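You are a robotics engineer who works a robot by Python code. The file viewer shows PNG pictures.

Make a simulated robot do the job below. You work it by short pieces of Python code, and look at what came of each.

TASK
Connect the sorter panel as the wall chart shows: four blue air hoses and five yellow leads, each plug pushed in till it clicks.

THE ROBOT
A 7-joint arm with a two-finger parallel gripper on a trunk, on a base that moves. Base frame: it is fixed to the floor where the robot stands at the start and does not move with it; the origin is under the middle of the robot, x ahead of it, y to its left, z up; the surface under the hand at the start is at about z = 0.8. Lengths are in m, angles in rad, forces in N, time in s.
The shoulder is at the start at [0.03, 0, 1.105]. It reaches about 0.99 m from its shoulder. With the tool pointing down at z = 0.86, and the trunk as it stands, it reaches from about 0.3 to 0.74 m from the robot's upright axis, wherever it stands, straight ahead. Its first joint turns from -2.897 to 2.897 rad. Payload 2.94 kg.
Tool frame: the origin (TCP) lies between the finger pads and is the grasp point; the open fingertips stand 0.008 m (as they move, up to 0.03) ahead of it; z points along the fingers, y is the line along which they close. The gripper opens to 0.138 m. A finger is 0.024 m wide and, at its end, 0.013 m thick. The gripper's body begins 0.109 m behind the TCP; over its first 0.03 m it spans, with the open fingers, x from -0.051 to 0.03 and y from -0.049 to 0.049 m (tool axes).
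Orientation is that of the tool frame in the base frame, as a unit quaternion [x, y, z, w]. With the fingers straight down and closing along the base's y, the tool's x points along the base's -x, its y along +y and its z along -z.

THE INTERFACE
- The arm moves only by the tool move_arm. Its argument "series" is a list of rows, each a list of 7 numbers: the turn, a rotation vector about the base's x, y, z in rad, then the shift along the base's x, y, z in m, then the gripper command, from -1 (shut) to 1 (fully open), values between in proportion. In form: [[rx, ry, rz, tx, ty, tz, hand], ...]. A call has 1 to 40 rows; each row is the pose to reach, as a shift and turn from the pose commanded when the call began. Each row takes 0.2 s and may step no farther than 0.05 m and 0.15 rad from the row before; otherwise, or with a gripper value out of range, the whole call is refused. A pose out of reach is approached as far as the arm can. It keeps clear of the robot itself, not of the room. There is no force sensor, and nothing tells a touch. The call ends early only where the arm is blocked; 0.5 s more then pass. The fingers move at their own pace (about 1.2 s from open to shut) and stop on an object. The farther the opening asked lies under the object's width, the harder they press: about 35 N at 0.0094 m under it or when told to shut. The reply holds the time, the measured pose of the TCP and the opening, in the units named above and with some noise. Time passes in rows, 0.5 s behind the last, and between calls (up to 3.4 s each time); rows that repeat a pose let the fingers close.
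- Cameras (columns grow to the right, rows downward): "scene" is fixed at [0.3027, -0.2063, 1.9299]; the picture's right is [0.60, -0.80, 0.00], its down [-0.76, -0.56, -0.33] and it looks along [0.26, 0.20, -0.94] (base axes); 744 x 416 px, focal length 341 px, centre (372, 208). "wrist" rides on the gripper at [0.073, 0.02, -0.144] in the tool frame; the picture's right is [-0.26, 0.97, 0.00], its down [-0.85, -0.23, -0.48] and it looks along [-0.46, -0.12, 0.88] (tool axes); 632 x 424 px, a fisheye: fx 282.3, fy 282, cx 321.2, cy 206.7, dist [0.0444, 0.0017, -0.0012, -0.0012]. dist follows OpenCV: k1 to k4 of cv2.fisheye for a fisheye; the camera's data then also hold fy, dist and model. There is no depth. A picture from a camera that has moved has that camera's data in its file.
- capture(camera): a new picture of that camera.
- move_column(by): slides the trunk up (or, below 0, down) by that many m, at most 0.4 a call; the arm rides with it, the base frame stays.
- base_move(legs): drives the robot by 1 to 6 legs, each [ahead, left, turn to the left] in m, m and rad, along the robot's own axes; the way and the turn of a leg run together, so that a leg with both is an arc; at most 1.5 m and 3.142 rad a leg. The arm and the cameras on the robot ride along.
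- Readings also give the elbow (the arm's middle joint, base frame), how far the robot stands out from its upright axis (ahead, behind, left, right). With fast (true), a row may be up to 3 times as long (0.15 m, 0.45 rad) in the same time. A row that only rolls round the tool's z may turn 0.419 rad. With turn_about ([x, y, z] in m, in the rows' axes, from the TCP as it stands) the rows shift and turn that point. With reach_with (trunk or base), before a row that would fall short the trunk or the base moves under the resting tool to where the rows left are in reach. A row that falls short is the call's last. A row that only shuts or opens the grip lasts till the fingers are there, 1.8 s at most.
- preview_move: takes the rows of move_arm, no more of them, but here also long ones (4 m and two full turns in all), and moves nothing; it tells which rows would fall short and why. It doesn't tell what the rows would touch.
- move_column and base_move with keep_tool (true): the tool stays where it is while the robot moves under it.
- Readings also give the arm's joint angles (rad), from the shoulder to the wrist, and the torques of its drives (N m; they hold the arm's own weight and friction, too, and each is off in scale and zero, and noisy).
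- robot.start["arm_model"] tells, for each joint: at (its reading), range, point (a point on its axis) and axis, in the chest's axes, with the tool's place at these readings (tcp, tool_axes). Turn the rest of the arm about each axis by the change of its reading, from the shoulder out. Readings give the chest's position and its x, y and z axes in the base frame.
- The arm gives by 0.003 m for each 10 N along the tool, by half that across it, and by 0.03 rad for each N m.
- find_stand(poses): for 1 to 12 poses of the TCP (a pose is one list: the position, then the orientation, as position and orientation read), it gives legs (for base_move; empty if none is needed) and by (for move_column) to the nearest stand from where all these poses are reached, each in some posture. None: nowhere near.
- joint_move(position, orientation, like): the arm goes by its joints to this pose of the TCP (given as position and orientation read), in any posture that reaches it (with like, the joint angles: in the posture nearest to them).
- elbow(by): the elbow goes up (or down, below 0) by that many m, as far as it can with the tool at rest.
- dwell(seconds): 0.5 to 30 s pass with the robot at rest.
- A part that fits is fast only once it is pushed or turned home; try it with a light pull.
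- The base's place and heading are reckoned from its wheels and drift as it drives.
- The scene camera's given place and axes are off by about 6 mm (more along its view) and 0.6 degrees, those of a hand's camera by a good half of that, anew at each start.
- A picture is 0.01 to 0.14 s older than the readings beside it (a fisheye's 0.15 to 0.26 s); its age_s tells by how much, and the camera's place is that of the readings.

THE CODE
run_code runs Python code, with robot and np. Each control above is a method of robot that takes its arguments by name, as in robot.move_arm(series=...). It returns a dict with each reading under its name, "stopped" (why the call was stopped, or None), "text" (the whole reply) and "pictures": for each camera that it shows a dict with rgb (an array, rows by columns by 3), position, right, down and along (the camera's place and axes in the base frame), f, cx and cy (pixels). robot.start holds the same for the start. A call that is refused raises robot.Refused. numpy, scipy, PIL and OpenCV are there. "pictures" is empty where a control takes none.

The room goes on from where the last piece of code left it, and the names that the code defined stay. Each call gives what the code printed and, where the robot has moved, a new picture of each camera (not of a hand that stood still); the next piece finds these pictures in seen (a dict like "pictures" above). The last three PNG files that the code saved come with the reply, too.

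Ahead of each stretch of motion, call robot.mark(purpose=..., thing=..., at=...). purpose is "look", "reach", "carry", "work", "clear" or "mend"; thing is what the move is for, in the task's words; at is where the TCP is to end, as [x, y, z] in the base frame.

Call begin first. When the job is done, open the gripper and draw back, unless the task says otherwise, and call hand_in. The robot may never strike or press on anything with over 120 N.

Request:
begin()

```text
The code runs in /workdir/runs/start0.
t: 0.0
position: [0.3379, 0.2704, 1.1212]
orientation: [0.0, 1.0, 0.0, 0.0]
width: 0.1379
joint angles: [-0.162, 0.101, 0.599, 1.777, -0.059, 1.281, 0.775]
joint torques: [0.73, -8.74, -0.7, -6.49, 0.04, 0.14, 0.16]
elbow: [0.0902, 0.0307, 1.4615]
trunk travel left (down, up): [-0.325, 0.129]
robot x, y, heading: [0.0014, -0.0024, -0.003]
stands out: [0.389, 0.283, 0.363, 0.283]
chest position: [0.0004, 0.0, 1.1051]
chest axes: [[1.0, 0.0, 0.0], [0.0, 1.0, 0.0], [0.0, 0.0, 1.0]]
at 0 s; pictures: scene, wrist
```

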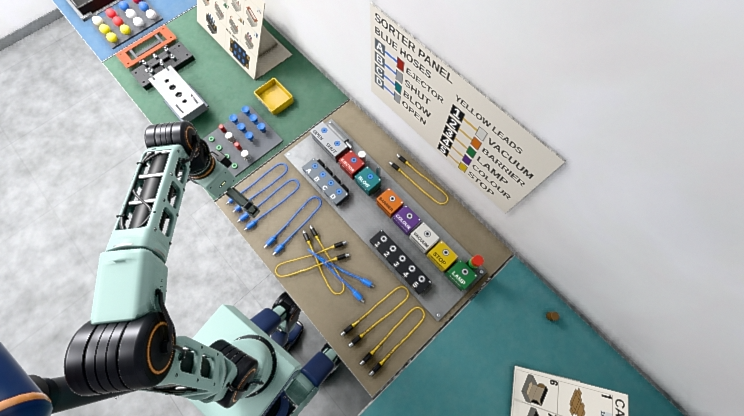

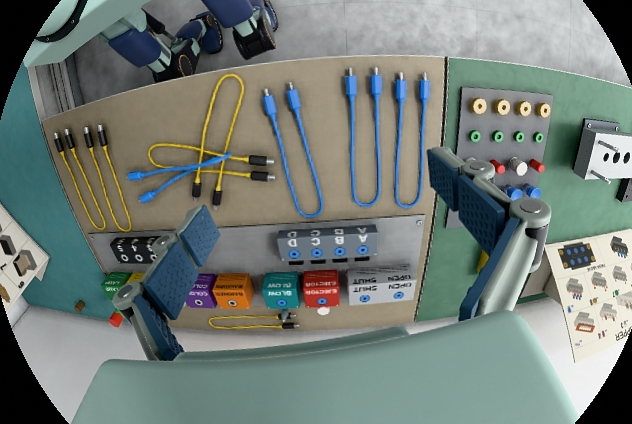

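```python
import cv2, json
from PIL import Image
print(robot.start.keys())
for k,v in robot.start.items():
    if k!='pictures': print(k, v)
P=robot.start['pictures']
for c in P:
    print(c,{k:(v if k!='rgb' else v.shape) for k,v in P[c].items()})
def crop(img,x0,y0,x1,y1,s,name):
    im=Image.fromarray(img[y0:y1,x0:x1]).resize(((x1-x0)*s,(y1-y0)*s),Image.BICUBIC); im.save(name)
crop(P['scene']['rgb'],360,0,580,220,5,'chart.png')
crop(P['scene']['rgb'],200,100,520,400,4,'table.png')
crop(P['wrist']['rgb'],30,40,460,350,3,'wr.png')
```

```text
dict_keys(['stopped', 'text', 't', 'position', 'orientation', 'width', 'joint angles', 'joint torques', 'elbow', 'trunk travel left (down, up)', 'robot x, y, heading', 'stands out', 'chest position', 'chest axes', 'pictures', 'arm_model'])
stopped None
text t: 0.0
position: [0.3379, 0.2704, 1.1212]
orientation: [0.0, 1.0, 0.0, 0.0]
width: 0.1379
joint angles: [-0.162, 0.101, 0.599, 1.777, -0.059, 1.281, 0.775]
joint torques: [0.73, -8.74, -0.7, -6.49, 0.04, 0.14, 0.16]
elbow: [0.0902, 0.0307, 1.4615]
trunk travel left (down, up): [-0.325, 0.129]
robot x, y, heading: [0.0014, -0.0024, -0.003]
stands out: [0.389, 0.283, 0.363, 0.283]
chest position: [0.0004, 0.0, 1.1051]
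chest axes: [[1.0, 0.0, 0.0], [0.0, 1.0, 0.0], [0.0, 0.0, 1.0]]
t 0.0
position [0.3379, 0.2704, 1.1212]
orientation [0.0, 1.0, 0.0, 0.0]
width 0.1379
joint angles [-0.162, 0.101, 0.599, 1.777, -0.059, 1.281, 0.775]
joint torques [0.73, -8.74, -0.7, -6.49, 0.04, 0.14, 0.16]
elbow [0.0902, 0.0307, 1.4615]
trunk travel left (down, up) [-0.325, 0.129]
robot x, y, heading [0.0014, -0.0024, -0.003]
stands out [0.389, 0.283, 0.363, 0.283]
chest position [0.0004, 0.0, 1.1051]
chest axes [[1.0, 0.0, 0.0], [0.0, 1.0, 0.0], [0.0, 0.0, 1.0]]
arm_model {'at': [-0.16249, 0.10053, 0.59847, 1.77744, -0.05917, 1.28142, 0.77545], 'range': [[-2.86234, 2.86234], [-1.46608, 2.05949], [-2.56563, 2.56563], [0.03491, 2.56563], [-2.86234, 2.86234], [-2.00713, 2.00713], [-3.00197, 3.00197]], 'point': [[0.03, 0.0, -0.14], [0.03, 0.0, 0.0], [0.0407, 0.0018, 0.1075], [0.0903, 0.0294, 0.3553], [0.1753, 0.1099, 0.3561], [0.3382, 0.2696, 0.2882], [0.3382, 0.2696, 0.2182]], 'axis': [[0.0, 0.0, -1.0], [-0.1618, 0.9868, 0.0], [0.099, 0.0162, 0.995], [-0.6869, 0.7246, 0.0565], [0.6844, 0.671, -0.2853], [-0.7001, 0.714, -0.0001], [0.0001, 0.0, -1.0]], 'slides': [False, False, False, False, False, False, False], 'tcp': [0.3382, 0.2696, 0.0162], 'tool_axes': [[-1.0, -0.0001, -0.0001], [-0.0001, 1.0, 0.0], [0.0001, 0.0, -1.0]]}
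scene {'position': array([ 0.3027, -0.2063,  1.9299]), 'right': array([ 0.5972, -0.8021,  0.    ]), 'down': array([-0.7579, -0.5643, -0.3273]), 'along': array([ 0.2625,  0.1954, -0.9449]), 'f': 340.7, 'cx': 372.0, 'cy': 208.0, 'age_s': 0.075, 'rgb': (416, 744, 3)}
wrist {'position': array([0.267 , 0.2892, 1.2642]), 'right': array([ 2.629e-01,  9.648e-01, -9.000e-04]), 'down': array([ 0.849 , -0.2309,  0.4752]), 'along': array([ 0.4582, -0.1256, -0.8799]), 'f': 282.3, 'cx': 321.2, 'cy': 206.7, 'fy': 282.0, 'dist': array([ 0.0444,  0.0017, -0.0012, -0.0012]), 'model': 'fisheye', 'age_s': 0.212, 'rgb': (424, 632, 3)}
at 0 s; pictures: chart.png, table.png, wr.png
```

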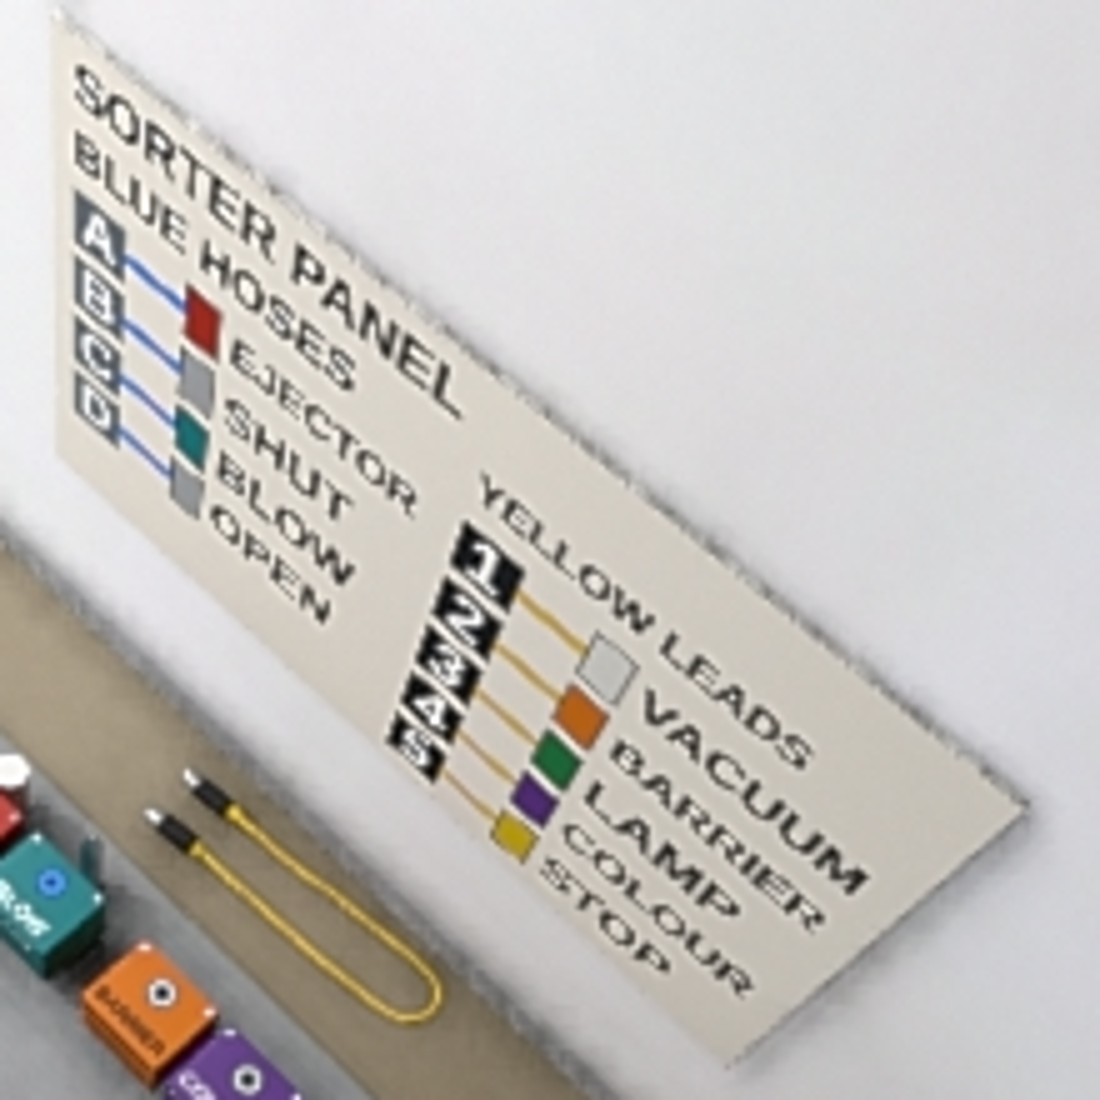

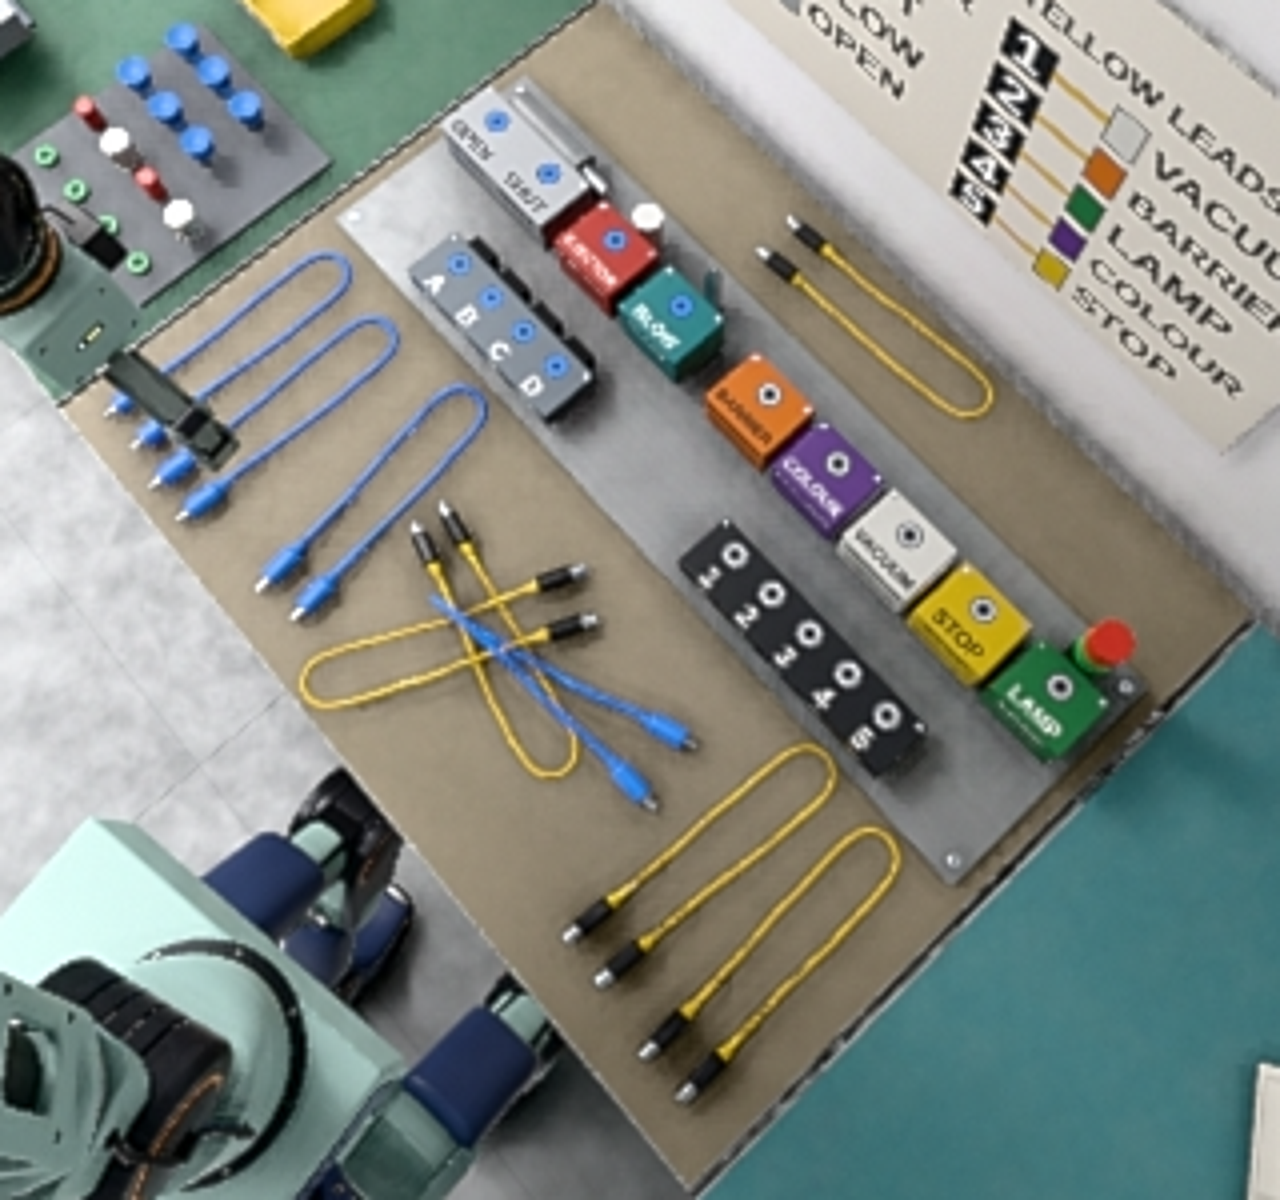

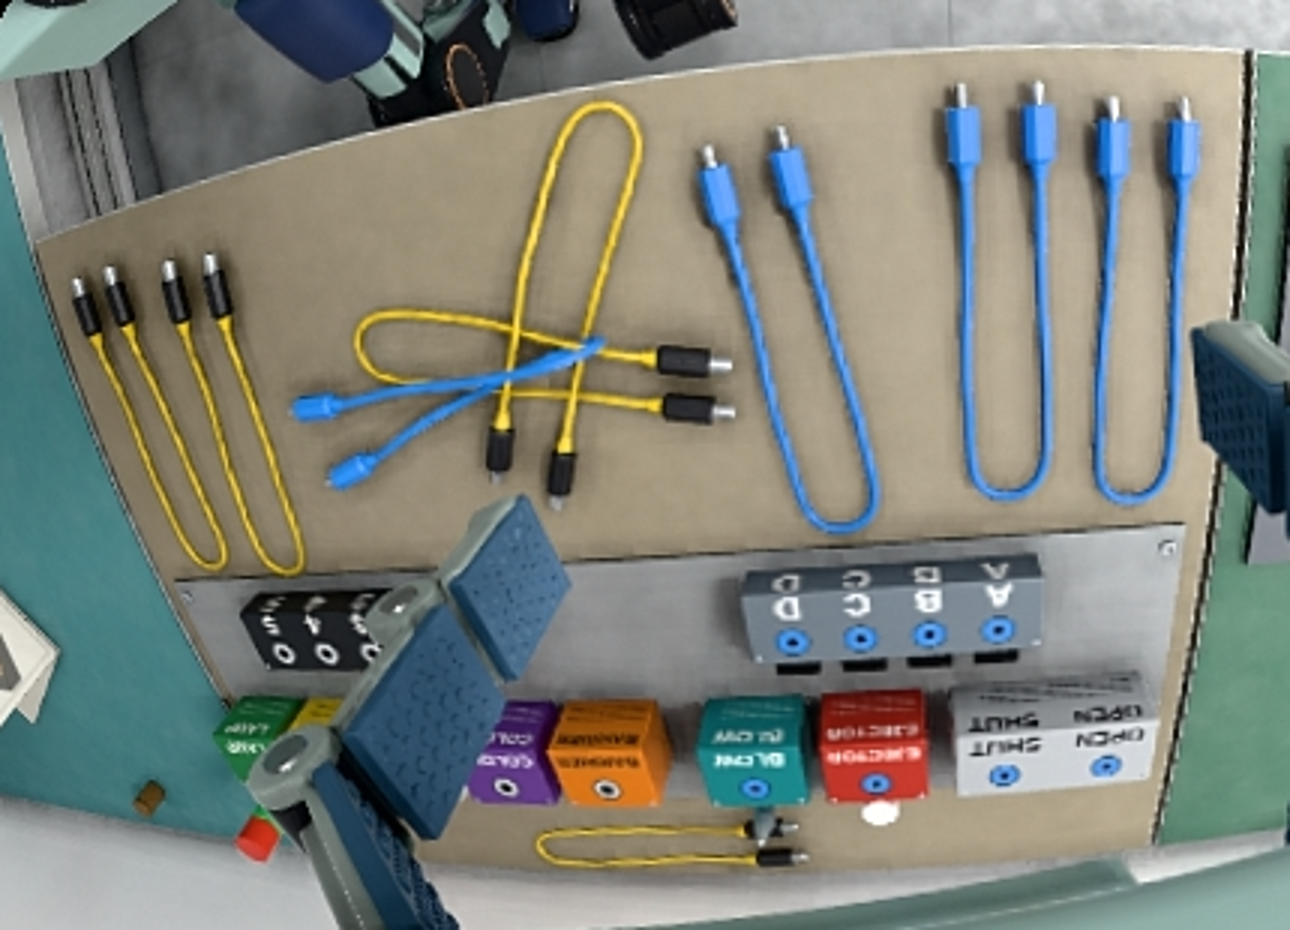

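```python
from scipy.spatial.transform import Rotation as Rot
from scipy.optimize import least_squares
np.set_printoptions(precision=4,suppress=True,linewidth=160)
def camR(c): return np.array([c['right'],c['down'],c['along']],float)
def proj(c,X):
    X=np.asarray(X,float); q=(X-c['position'])@camR(c).T
    if c.get('model')=='fisheye':
        r=np.hypot(q[...,0],q[...,1]); th=np.arctan2(r,q[...,2]); k=c['dist']
        td=th*(1+k[0]*th**2+k[1]*th**4+k[2]*th**6+k[3]*th**8); s=td/np.maximum(r,1e-12)
        return np.stack([c['f']*q[...,0]*s+c['cx'],c['fy']*q[...,1]*s+c['cy']],-1)
    return np.stack([c['f']*q[...,0]/q[...,2]+c['cx'],c['f']*q[...,1]/q[...,2]+c['cy']],-1)
def ray(c,uv):
    u,v=uv
    if c.get('model')=='fisheye':
        x=(u-c['cx'])/c['f']; y=(v-c['cy'])/c['fy']; td=np.hypot(x,y); th=td; k=c['dist']
        for _ in range(20): th=td/(1+k[0]*th**2+k[1]*th**4+k[2]*th**6+k[3]*th**8)
        d=np.array([x/td*np.sin(th),y/td*np.sin(th),np.cos(th)])
    else:
        d=np.array([(u-c['cx'])/c['f'],(v-c['cy'])/c['f'],1.]); d/=np.linalg.norm(d)
    d=d@camR(c); return d/np.linalg.norm(d)
def onz(c,uv,z):
    d=ray(c,uv); return c['position']+d*(z-c['position'][2])/d[2]
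def tri(obs):
    A=np.zeros((3,3));b=np.zeros(3)
    for c,uv in obs:
        d=ray(c,uv); M=np.eye(3)-np.outer(d,d); A+=M; b+=M@c['position']
    X=np.linalg.solve(A,b); return X,[np.round(proj(c,X)-uv,1) for c,uv in obs]
def ortho(c,z,x0,x1,y0,y1,res=0.001,name=None,grid=0.05):
    xs=np.arange(x1,x0,-res); ys=np.arange(y1,y0,-res)
    X=np.stack(list(np.meshgrid(xs,ys,indexing='ij'))+[np.full((len(xs),len(ys)),z)],-1)
    uv=proj(c,X).astype(np.float32)
    im=cv2.remap(c['rgb'],uv[...,0],uv[...,1],cv2.INTER_CUBIC)
    if grid:
        for gx in np.arange(np.ceil(x0/grid)*grid,x1,grid):
            r=int(round((x1-gx)/res)); cv2.line(im,(0,r),(12,r),(255,0,0),1); cv2.putText(im,'%.2f'%gx,(14,r+4),0,0.4,(255,0,0),1)
            for gy in np.arange(np.ceil(y0/grid)*grid,y1,grid):
                cc=int(round((y1-gy)/res)); cv2.circle(im,(cc,r),1,(255,0,0),-1)
        for gy in np.arange(np.ceil(y0/grid)*grid,y1,grid):
            cc=int(round((y1-gy)/res)); cv2.line(im,(cc,0),(cc,12),(255,0,0),1); cv2.putText(im,'%.2f'%gy,(cc-16,24),0,0.4,(255,0,0),1)
    if name: Image.fromarray(im).save(name)
    return im
S0=P['scene'];W0=P['wrist']
sc=lambda u,v:np.array([200+(u+.5)/4-.5,100+(v+.5)/4-.5]); wc=lambda u,v:np.array([30+(u+.5)/3-.5,40+(v+.5)/3-.5])
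pts={'A':((459,264),(997,630)),'B':((491,297),(929,634)),'C':((523,331),(860,638)),'D':((556,366),(792,642)),
'OPEN':((497,121),(1105,766)),'SHUT':((548,174),(1004,775)),'EJ':((615,240),(876,784)),'BLOW':((680,305),(755,788)),
'BAR':((768,394),(606,789)),'COL':((838,463),(507,787)),'5':((886,715),(284,653)),'4':((847,673),(326,654)),
'screwL':((354,216),(1167,548)),'screwR':((953,860),(187,597)),
'tipb3a':((257,590),(781,128)),'tipb3b':((295,617),(708,147)),'tipb2b':((180,519),(961,86)),'tipb2a':((153,486),(1038,83)),
'ty1':((567,940),(210,255)),'ty4':((680,1100),(79,280)),'tyfar1':((758,250),(797,828)),'tyfar2':((790,217),(806,858)),
'tblL':((62,403),(1243,50)),'tblR':((692,1194),(37,241))}
for k,(a,b) in pts.items():
    print(k,*tri([(S0,sc(*a)),(W0,wc(*b))]))
ortho(S0,0.805,0.2,0.9,-0.5,0.5,0.0008,'o_s.png');ortho(W0,0.805,0.2,0.9,-0.5,0.5,0.0008,'o_w.png');
```

```text
A [0.6124 0.2807 0.8251] [array([0.2, 1.1]), array([1.6, 1.1])]
B [0.604  0.2371 0.825 ] [array([0.1, 1.2]), array([1.7, 1.3])]
C [0.5946 0.1932 0.8264] [array([0.1, 1.3]), array([1.7, 1.5])]
D [0.5857 0.1492 0.8274] [array([-0. ,  1.3]), array([1.6, 1.5])]
OPEN [0.7381 0.3349 0.8483] [array([0.4, 0.9]), array([1.4, 0.8])]
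SHUT [0.722  0.2627 0.8504] [array([0.3, 1. ]), array([1.4, 0.9])]
EJ [0.7046 0.1738 0.8518] [array([0.2, 1.1]), array([1.5, 1.1])]
BLOW [0.6871 0.0898 0.8535] [array([0.1, 1.4]), array([1.7, 1.4])]
BAR [ 0.6642 -0.0192  0.8558] [array([-0.1,  1.6]), array([1.7, 1.7])]
COL [ 0.6497 -0.1005  0.8546] [array([-0.2,  1.5]), array([1.4, 1.6])]
5 [ 0.506  -0.2475  0.8326] [array([-0.5,  1.5]), array([1.3, 1.7])]
4 [ 0.5145 -0.204   0.8336] [array([-0.5,  1.6]), array([1.4, 1.8])]
screwL [0.6021 0.406  0.7925] [array([0.3, 0.8]), array([1.3, 0.7])]
screwR [ 0.4487 -0.3536  0.8049] [array([-0.6,  1.6]), array([1.2, 1.7])]
tipb3a [0.2828 0.2349 0.8036] [array([-0.7,  1. ]), array([0.9, 2.2])]
tipb3b [0.2829 0.1943 0.802 ] [array([-1.1,  1.4]), array([1.3, 3.2])]
tipb2b [0.2877 0.3322 0.7981] [array([-0.9,  1.3]), array([1.2, 3.1])]
tipb2a [0.2955 0.3736 0.7935] [array([-0.8,  1.3]), array([1.2, 2.9])]
ty1 [ 0.2216 -0.1452  0.8049] [array([-0.9,  1.2]), array([0.9, 1.9])]
ty4 [ 0.1844 -0.2824  0.8048] [array([-0.8,  1.1]), array([0.7, 1.5])]
tyfar1 [0.7942 0.0807 0.8012] [array([0.1, 1. ]), array([1.1, 0.9])]
tyfar2 [0.8383 0.0755 0.8005] [array([0.2, 1.4]), array([1.6, 1.2])]
tblL [0.3012 0.5013 0.7765] [array([-0.9,  1.9]), array([1.9, 3.8])]
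tblR [ 0.1371 -0.3278  0.7926] [array([-1.1,  1.4]), array([0.8, 1.9])]
at 0 s; pictures: o_s.png, o_w.png
```

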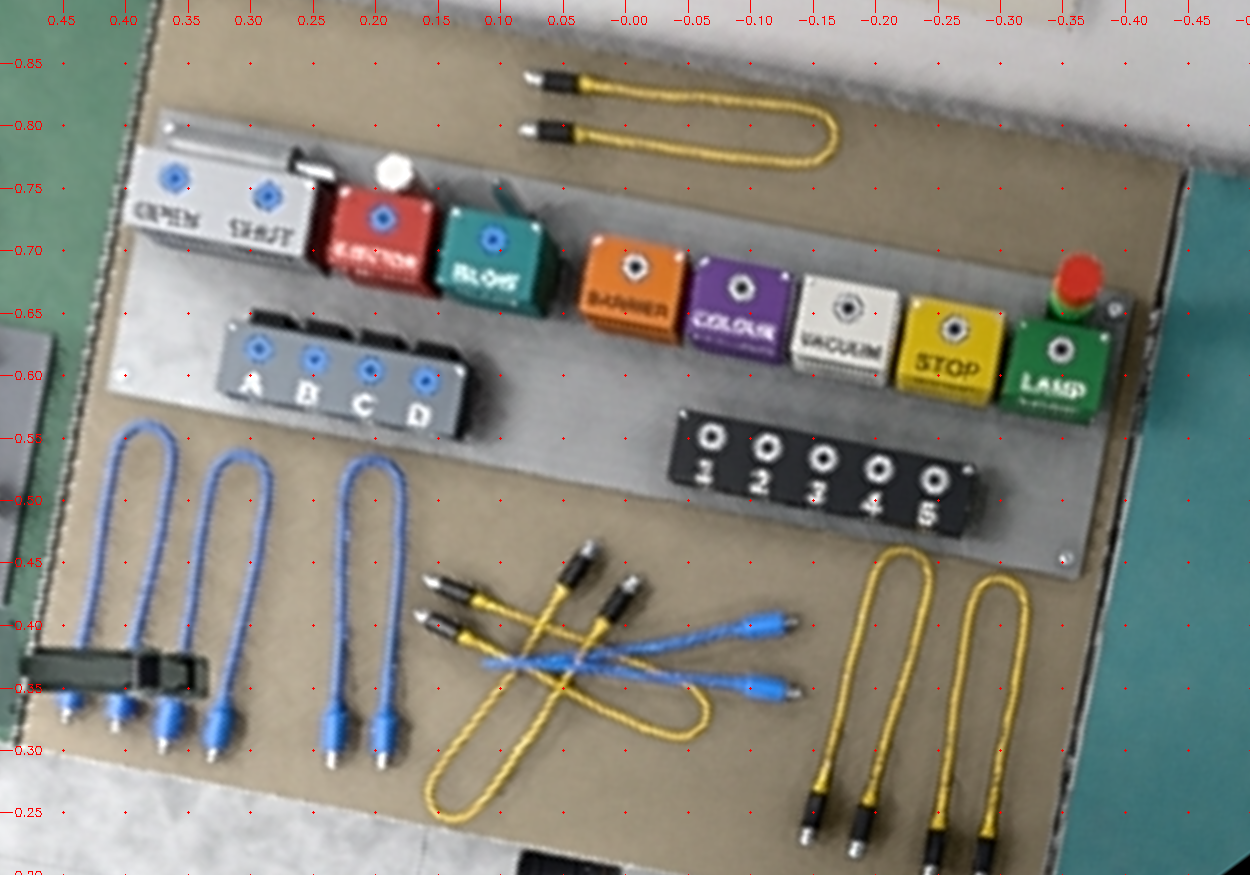

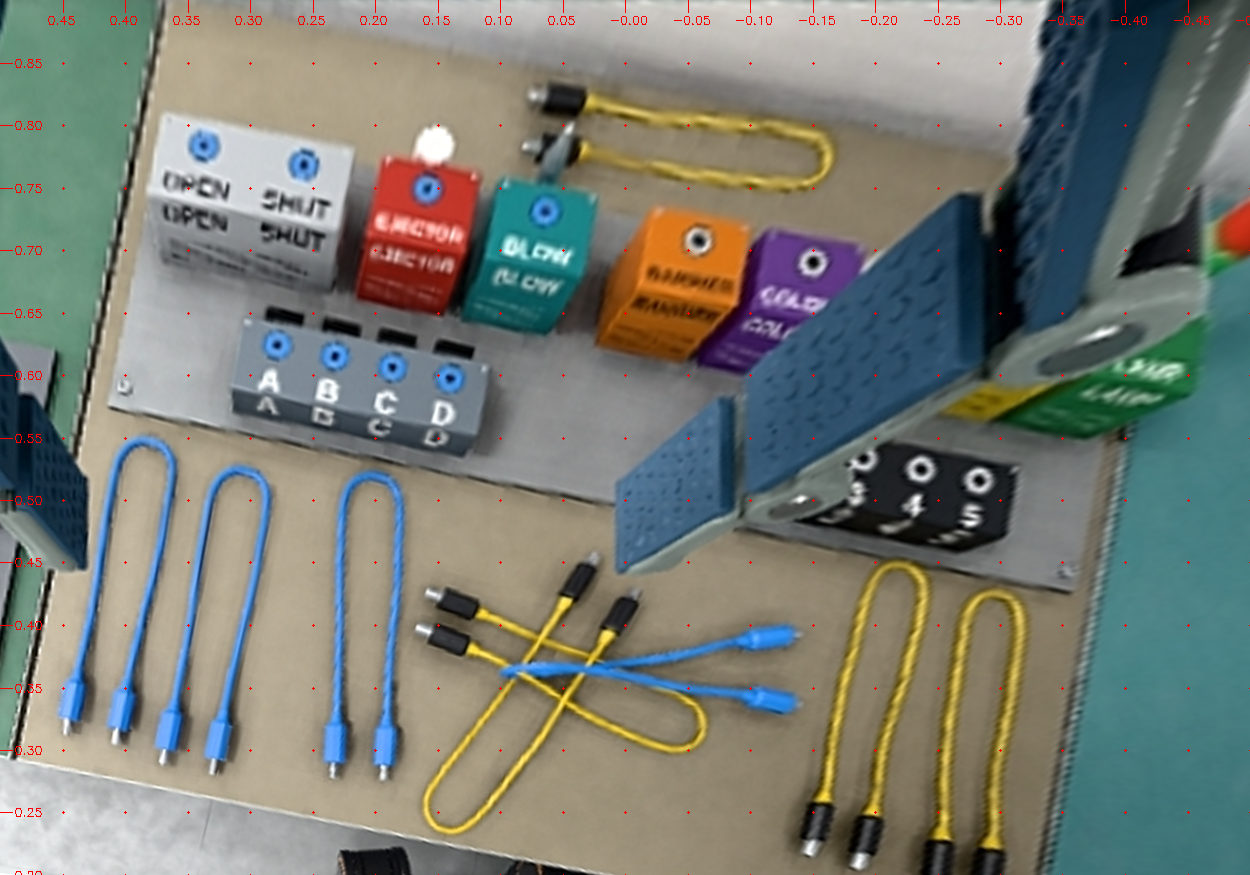

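```python
r=robot.capture(camera='wrist'); print(r.keys()); print(r['text'])
def snap(cam='wrist',n=4):
    rs=[robot.capture(camera=cam) for _ in range(n)]
    cs=[r['pictures'][cam] for r in rs]
    c=dict(cs[-1]); c['rgbf']=np.mean([k['rgb'].astype(np.float32) for k in cs],0); c['rgb']=c['rgbf'].round().astype(np.uint8)
    c['position']=np.mean([k['position'] for k in cs],0)
    Rm=Rot.from_matrix([camR(k) for k in cs]).mean().as_matrix(); c['right'],c['down'],c['along']=Rm
    if 'position' in rs[0]:
        c['tp']=np.mean([r['position'] for r in rs],0); c['tR']=Rot.from_quat([r['orientation'] for r in rs]).mean().as_matrix()
        c['width']=np.mean([r['width'] for r in rs]); c['q']=np.mean([r['joint angles'] for r in rs],0); c['tau']=np.mean([r['joint torques'] for r in rs],0)
    c['raw']=[{k:v for k,v in r.items() if k not in('pictures','text')} for r in rs]; c['rawc']=[(k['position'],camR(k)) for k in cs]
    return c
W1=snap('wrist',8); S1=snap('scene',8)
for a,b in zip(W1['raw'],W1['rawc']): print(a.get('t'),a.get('position'),a.get('orientation'),a.get('width'),b[0],b[1][2])
crop(W1['rgb'],100,130,600,380,3,'a.png')
crop(W1['rgb'],240,55,440,150,7,'b.png')
crop(S1['rgb'],120,100,300,240,7,'c.png')
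```

```text
dict_keys(['stopped', 'text', 'taken', 'pictures'])
taken
None None None None [0.267  0.2892 1.2642] [ 0.4582 -0.1256 -0.8799]
None None None None [0.267  0.2892 1.2642] [ 0.4582 -0.1256 -0.8799]
None None None None [0.267  0.2892 1.2642] [ 0.4582 -0.1256 -0.8799]
None None None None [0.267  0.2892 1.2642] [ 0.4582 -0.1256 -0.8799]
None None None None [0.267  0.2892 1.2642] [ 0.4582 -0.1256 -0.8799]
None None None None [0.267  0.2892 1.2642] [ 0.4582 -0.1256 -0.8799]
None None None None [0.267  0.2892 1.2642] [ 0.4582 -0.1256 -0.8799]
None None None None [0.267  0.2892 1.2642] [ 0.4582 -0.1256 -0.8799]
at 0 s; pictures: a.png, b.png, c.png
```

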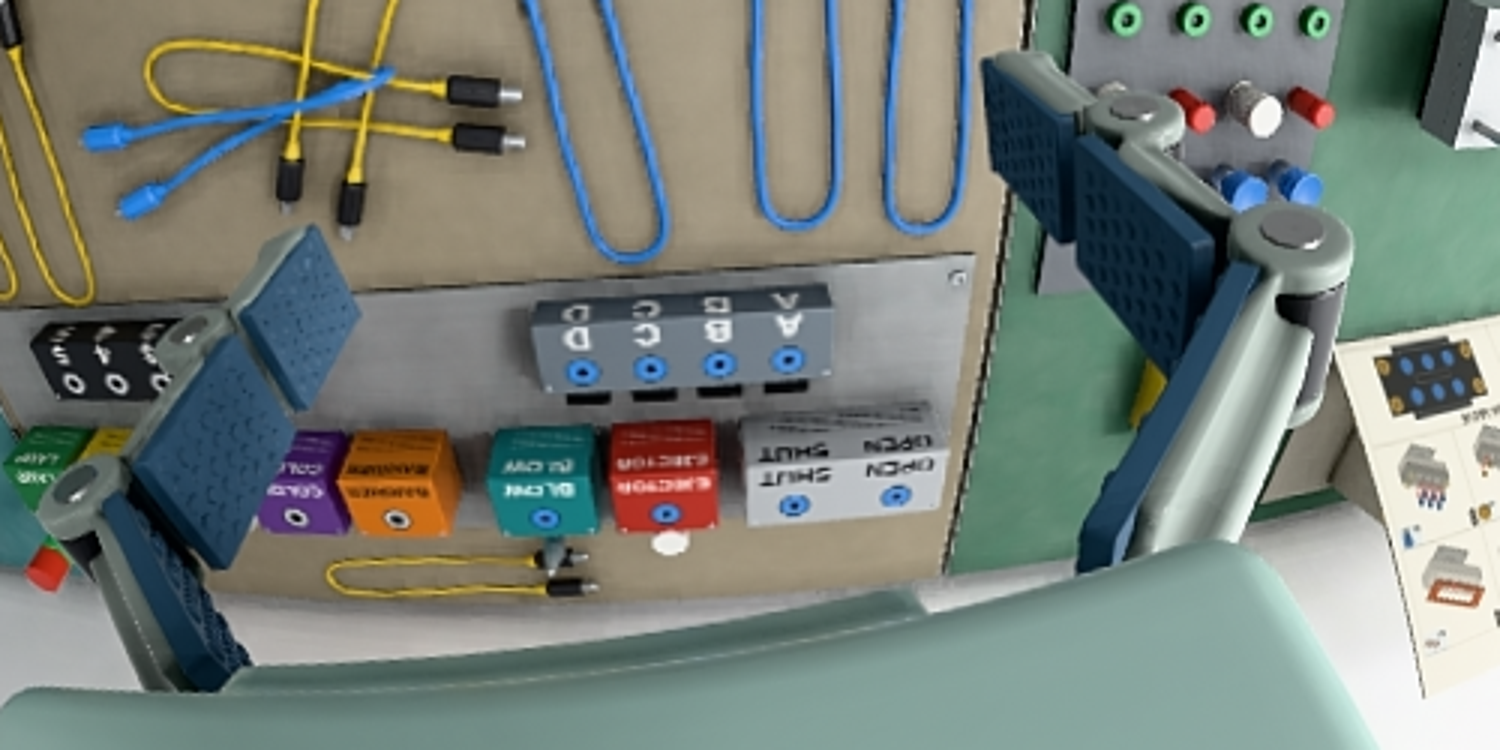

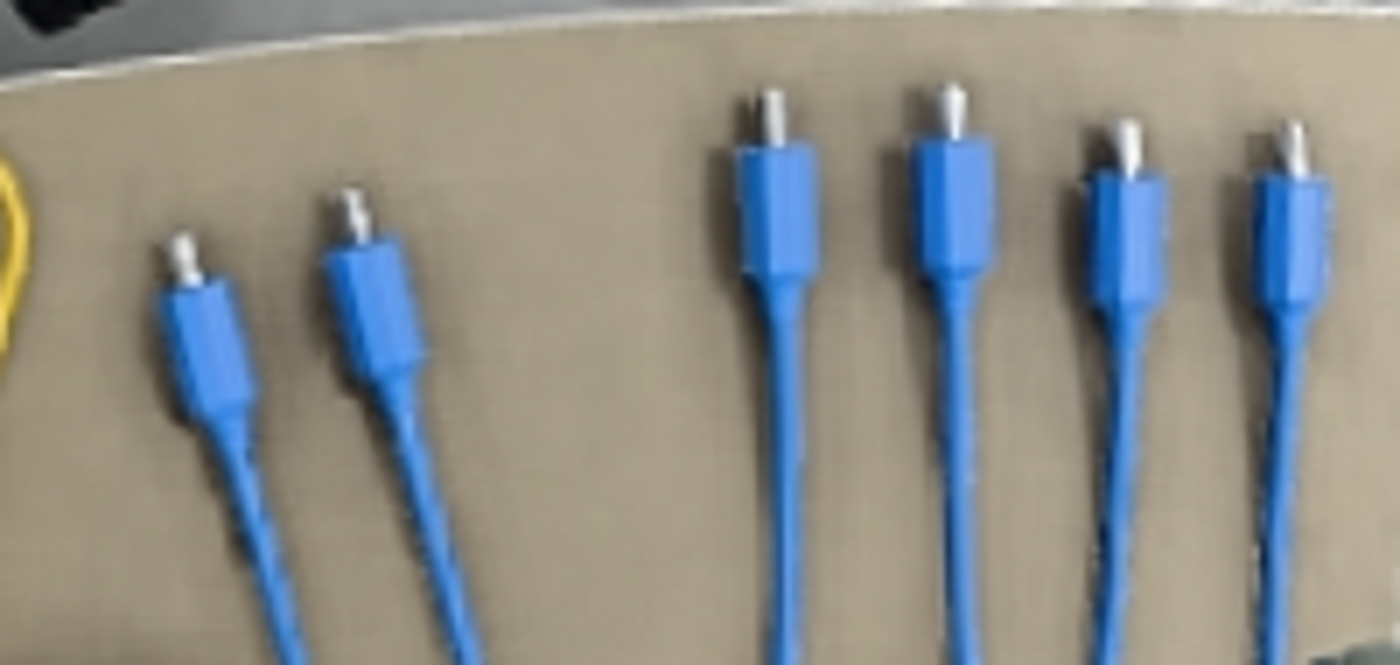

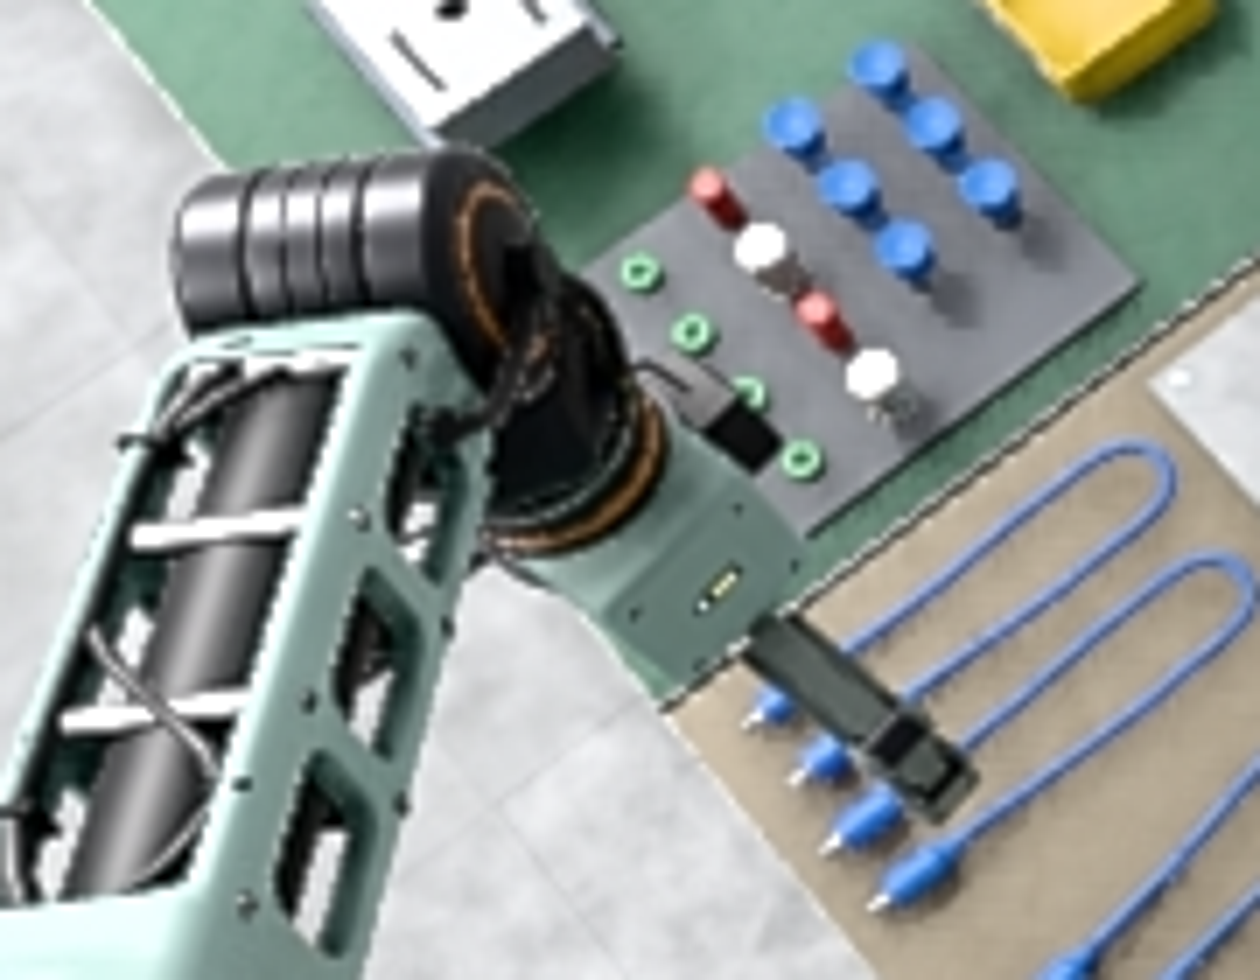

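```python
tp0=np.array(robot.start['position']); tR0=Rot.from_quat(robot.start['orientation']).as_matrix()
CT=dict(W1); CT['position']=tR0.T@(W1['position']-tp0); CT['right'],CT['down'],CT['along']=camR(W1)@tR0
print(CT['position'],camR(CT))
def onplane(c,uv,p0,n):
    d=ray(c,uv); return c['position']+d*np.dot(np.asarray(p0)-c['position'],n)/np.dot(d,n)
ac=lambda u,v:np.array([100+(u+.5)/3-.5,130+(v+.5)/3-.5])
for uv in [(313,226),(360,314),(303,409),(243,316),(232,338),(294,428),(222,568),(135,470)]:
    print(uv,onplane(CT,ac(*uv),[0,-0.069,0],[0,1,0]))
for uv in [(983,62),(990,165),(1058,240),(1062,117),(1080,142),(1078,272),(1183,375),(1195,240)]:
    print(uv,onplane(CT,ac(*uv),[0,0.069,0],[0,1,0]))
AM=robot.start['arm_model']; q0=np.array(AM['at']); QR=np.array(AM['range'])
PT=np.array(AM['point']); AX=np.array(AM['axis']); AX/=np.linalg.norm(AX,axis=1)[:,None]
def fk(q,chest=(0.0004,0,1.1051),full=False):
    R=np.eye(3); t=np.zeros(3); ps=[];axs=[]
    for i in range(7):
        ps.append(R@PT[i]+t+chest); axs.append(R@AX[i])
        Ri=Rot.from_rotvec(AX[i]*(q[i]-q0[i])).as_matrix()
        t=t+R@(PT[i]-Ri@PT[i]); R=R@Ri
    p=R@np.array(AM['tcp'])+t+chest; Rt=R@np.array(AM['tool_axes']).T
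    return (p,Rt,np.array(ps),np.array(axs)) if full else (p,Rt)
print(fk(q0), fk(np.zeros(7),full=True))
def Rpick(yaw,th):
    s=np.array([np.cos(yaw),np.sin(yaw),0]); n=np.array([0,0,1.])
    z=np.cos(th)*s-np.sin(th)*n; x=np.sin(th)*s+np.cos(th)*n
    return np.column_stack([x,np.cross(z,x),z])
def Rins(yaw,th):  # yaw: horizontal direction the fingers point to
    s=np.array([0,0,-1.]); n=-np.array([np.cos(yaw),np.sin(yaw),0])
    z=np.cos(th)*s-np.sin(th)*n; x=np.sin(th)*s+np.cos(th)*n
    return np.column_stack([x,np.cross(z,x),z])
def row(p,R,p0,R0,g): return list(Rot.from_matrix(R@R0.T).as_rotvec())+list(np.asarray(p)-p0)+[g]
d=np.deg2rad
pv=robot.preview_move(series=[row([0.34,0.19,0.83],Rpick(d(180),d(40)),tp0,tR0,-0.6),row([0.45,0.19,0.95],tR0,tp0,tR0,-0.6),row([0.67,0.09,0.89],Rins(d(-11),d(40)),tp0,tR0,-0.6)])
print(pv)
```

```text
[ 0.0709  0.0188 -0.143 ] [[-0.2629  0.9648  0.0009]
 [-0.8491 -0.2309 -0.4752]
 [-0.4583 -0.1257  0.8799]]
(313, 226) [ 0.0165 -0.069  -0.0011]
(360, 314) [-0.0058 -0.069  -0.0002]
(303, 409) [-0.0042 -0.069  -0.0334]
(243, 316) [ 0.0173 -0.069  -0.0345]
(232, 338) [ 0.0166 -0.069  -0.0399]
(294, 428) [-0.0044 -0.069  -0.0384]
(222, 568) [-0.0038 -0.069  -0.071 ]
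(135, 470) [ 0.0178 -0.069  -0.0725]
(983, 62) [0.008  0.069  0.0179]
(990, 165) [-0.0174  0.069   0.021 ]
(1058, 240) [-0.0149  0.069  -0.0175]
(1062, 117) [ 0.0114  0.069  -0.0222]
(1080, 142) [ 0.0098  0.069  -0.029 ]
(1078, 272) [-0.0163  0.069  -0.0265]
(1183, 375) [-0.0099  0.069  -0.0637]
(1195, 240) [ 0.0116  0.069  -0.0638]
(array([0.3386, 0.2696, 1.1213]), array([[-1.    , -0.0001,  0.0001],
       [-0.0001,  1.    ,  0.    ],
       [-0.0001,  0.    , -1.    ]])) (array([ 0.0304, -0.    ,  2.087 ]), array([[ 1.    , -0.0002,  0.    ],
       [ 0.0002,  1.    ,  0.    ],
       [-0.    , -0.    ,  1.    ]]), array([[ 0.0304,  0.    ,  0.9651],
       [ 0.0304,  0.    ,  1.1051],
       [ 0.0304,  0.    ,  1.2131],
       [ 0.0646, -0.    ,  1.4651],
       [ 0.0304, -0.    ,  1.577 ],
       [ 0.0304, -0.    ,  1.815 ],
       [ 0.0304, -0.    ,  1.885 ]]), array([[ 0.    ,  0.    , -1.    ],
       [-0.    ,  1.    ,  0.    ],
       [-0.    , -0.    ,  1.    ],
       [-0.0001,  1.    , -0.    ],
       [ 0.    , -0.    ,  1.    ],
       [-0.0002,  1.    , -0.    ],
       [ 0.    ,  0.    ,  1.    ]]))
{'stopped': None, 'text': 'every row is in reach', 'every row is in reach': '', 'pictures': {}}
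at 0 s; pictures: scene, wrist
```

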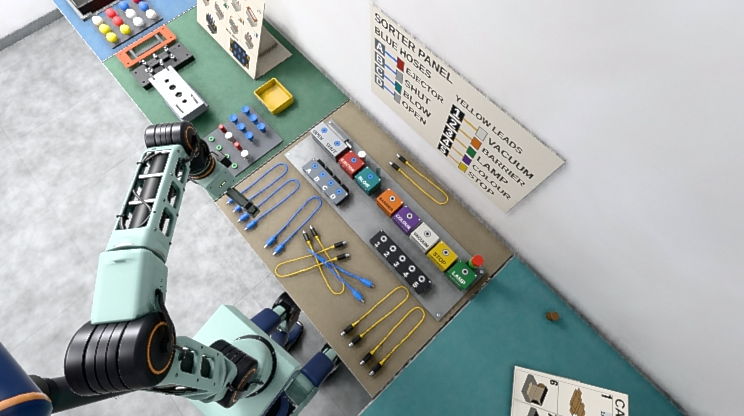

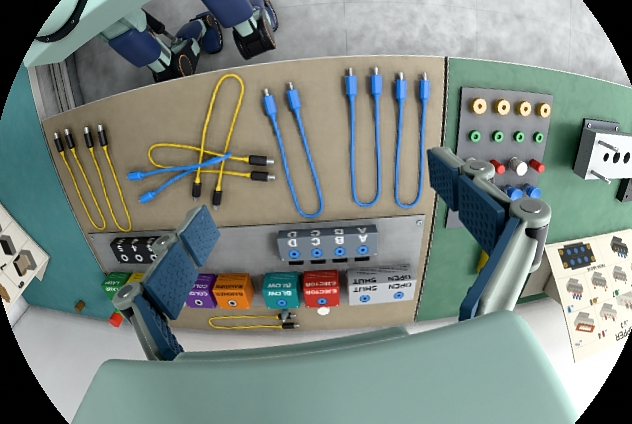

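```python
CP=tp0.copy(); CR=tR0.copy(); CG=1.0
VIEWS=[]; W1['tp']=tp0; W1['tR']=tR0; W1['width']=0.1379; VIEWS.append(W1)
def gw(w): return float(np.clip(w/0.069-1,-1,1))
def lerp(a,b,t):
    return (a[0]+(b[0]-a[0])*t, Rot.from_rotvec(Rot.from_matrix(b[1]@a[1].T).as_rotvec()*t).as_matrix()@a[1], a[2]+(b[2]-a[2])*t)
def ang(A,B): return np.linalg.norm(Rot.from_matrix(A@B.T).as_rotvec())
def plan(wps,v=0.04,w=0.13,blend=0.5,acc=0.3,v0=0.25,v1=0.2):
    W=[(CP.copy(),CR.copy(),CG)]+[(np.array(a[0],float),a[1],a[2]) for a in wps]
    D=[W[0]]; cur=W[0]
    for i in range(1,len(W)):
        if i<len(W)-1:
            b=wps[i-1][3] if len(wps[i-1])>3 else blend
            a_=lerp(W[i],W[i-1],b); c_=lerp(W[i],W[i+1],b)
            D+=[lerp(cur,a_,t) for t in np.linspace(0,1,12)[1:]]
            D+=[lerp(lerp(a_,W[i],t),lerp(W[i],c_,t),t) for t in np.linspace(0,1,20)[1:]]; cur=c_
        else: D+=[lerp(cur,W[i],t) for t in np.linspace(0,1,12)[1:]]
    s=np.r_[0,np.cumsum([max(np.linalg.norm(b[0]-a[0])/v,ang(a[1],b[1])/w,1e-6) for a,b in zip(D[:-1],D[1:])])]
    L=s[-1]; n=1
    while True:
        st=np.minimum(1,np.minimum(v0+acc*np.arange(n),v1+acc*np.arange(n)[::-1]))
        if st.sum()>=L: break
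        n+=1
    ss=np.cumsum(st)/st.sum()*L; out=[]
    for x in ss:
        j=min(np.searchsorted(s,x),len(s)-1); j=max(j,1); out.append(lerp(D[j-1],D[j],min(1,(x-s[j-1])/(s[j]-s[j-1]))))
    return out
LAST=None; LOG=[]
def run(ps,show=True):
    global CP,CR,CG,LAST
    for i in range(0,len(ps),40):
        ch=ps[i:i+40]
        r=robot.move_arm(series=[[float(x) for x in row(p,R,CP,CR,np.clip(g,-1,1))] for p,R,g in ch])
        CP,CR,CG=ch[-1][0].copy(),ch[-1][1].copy(),ch[-1][2]; LAST=r
        Rm=Rot.from_quat(r['orientation']).as_matrix()
        LOG.append(dict(cp=CP.copy(),cR=CR.copy(),**{k:v for k,v in r.items() if k not in('pictures','text')}))
        if show or r['stopped']:
            print('rows',len(ch),'t',r['t'],'stopped',r['stopped'],'pos',r['position'],'err mm',np.round((r['position']-CP)*1e3,1),'rot mrad',np.round(Rot.from_matrix(Rm@CR.T).as_rotvec()*1e3,1),'w',r['width'])
            print('   q',r['joint angles'],'tau',r['joint torques'])
        if r['stopped']: print(r['text']); raise RuntimeError('stopped')
    return r
def prev(ps):
    k=max(1,int(np.ceil(len(ps)/39))); q=ps[k-1::k]+([ps[-1]] if len(ps)%k else [])
    return robot.preview_move(series=[[float(x) for x in row(p,R,CP,CR,np.clip(g,-1,1))] for p,R,g in q])['text']
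def view(n=4,keep=True):
    c=snap('wrist',n); c['tp']=np.array(LAST['position']); c['tR']=Rot.from_quat(LAST['orientation']).as_matrix(); c['width']=LAST['width']; c['q']=np.array(LAST['joint angles']); c['tau']=np.array(LAST['joint torques']); c['cp']=CP.copy(); c['cR']=CR.copy()
    if keep: VIEWS.append(c); c['id']=len(VIEWS)-1
    return c
Rg=Rpick(d(180),d(40))
mid=lerp((CP,CR,1),(np.array([0.335,0.192,0.885]),Rg,gw(0.028)),0.5)
ps=plan([(mid[0],mid[1],gw(0.028))]); print(len(ps),prev(ps))
robot.mark(purpose='reach',thing='blue air hose plug',at=[0.335,0.192,0.83])
r=run(ps); print(r['text'])
V=view(); print(V['tR'].T@(V['position']-V['tp']),camR(V)@V['tR'])
```

```text
7 every row is in reach
rows 7 t 1.9 stopped None pos [0.3375, 0.2308, 1.0034] err mm [ 1.  -0.4  0.3] rot mrad [-1.5 -3.1  2.4] w 0.0286
   q [-0.087, 0.454, 0.527, 1.773, 0.021, 1.333, 0.6] tau [1.36, -12.74, 1.01, -5.23, 0.56, 0.85, 0.12]
t: 1.9
position: [0.3375, 0.2308, 1.0034]
orientation: [-0.001, 0.977, -0.001, -0.215]
width: 0.0286
joint angles: [-0.087, 0.454, 0.527, 1.773, 0.021, 1.333, 0.6]
joint torques: [1.36, -12.74, 1.01, -5.23, 0.56, 0.85, 0.12]
elbow: [0.2119, 0.0316, 1.4168]
joints allow a turn about the tool's z of: [2.618, -4.538]
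trunk travel left (down, up): [-0.325, 0.129]
robot x, y, heading: [0.0014, -0.0024, -0.003]
stands out: [0.511, 0.283, 0.283, 0.283]
chest position: [0.0003, 0.0, 1.1051]
chest axes: [[1.0, 0.0, 0.0001], [0.0, 1.0, -0.0001], [-0.0001, 0.0001, 1.0]]
[ 0.0707  0.0189 -0.1436] [[-0.2603  0.9655 -0.0015]
 [-0.8494 -0.2297 -0.4751]
 [-0.459  -0.1224  0.8799]]
at 2 s; pictures: scene, wrist
```

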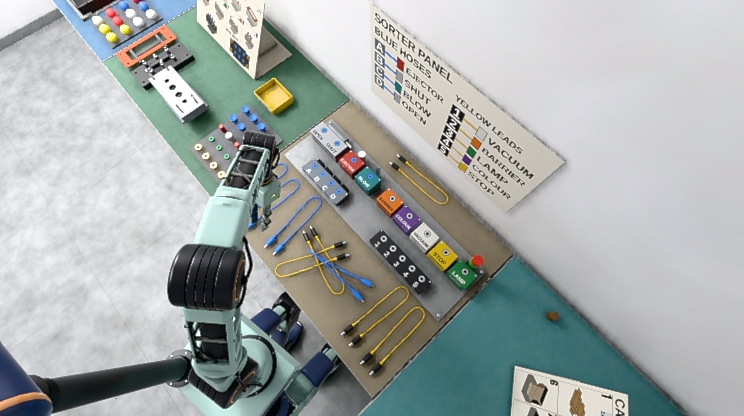

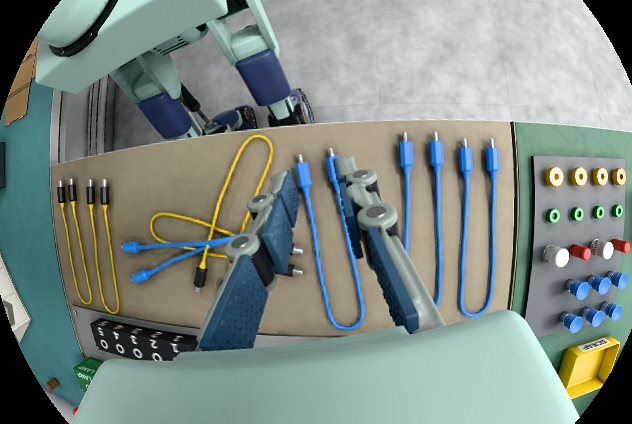

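```python
ps=plan([([0.335,0.192,0.885],Rg,gw(0.028))]); print(len(ps),prev(ps))
r=run(ps)
V=view(); print(V['tR'].T@(V['position']-V['tp']),camR(V)@V['tR'])
print('vs cmd',CR.T@(V['position']-CP),camR(V)@CR)
crop(V['rgb'],200,90,460,330,5,'a.png')
```

```text
7 every row is in reach
rows 7 t 3.8 stopped None pos [0.3348, 0.1903, 0.8836] err mm [-0.2 -1.7 -1.4] rot mrad [ 3.5 -3.5  2.8] w 0.0286
   q [-0.056, 0.929, 0.436, 1.578, 0.014, 1.492, 0.468] tau [0.63, -17.95, 2.21, -2.75, 0.59, 1.34, 0.2]
[ 0.0721  0.0212 -0.1454] [[-0.2621  0.965  -0.0004]
 [-0.8497 -0.231  -0.474 ]
 [-0.4575 -0.124   0.8805]]
vs cmd [ 0.0717  0.0192 -0.1441] [[-0.2578  0.9662 -0.0014]
 [-0.849  -0.2272 -0.477 ]
 [-0.4612 -0.1218  0.8789]]
at 4 s; pictures: scene, wrist, a.png
```

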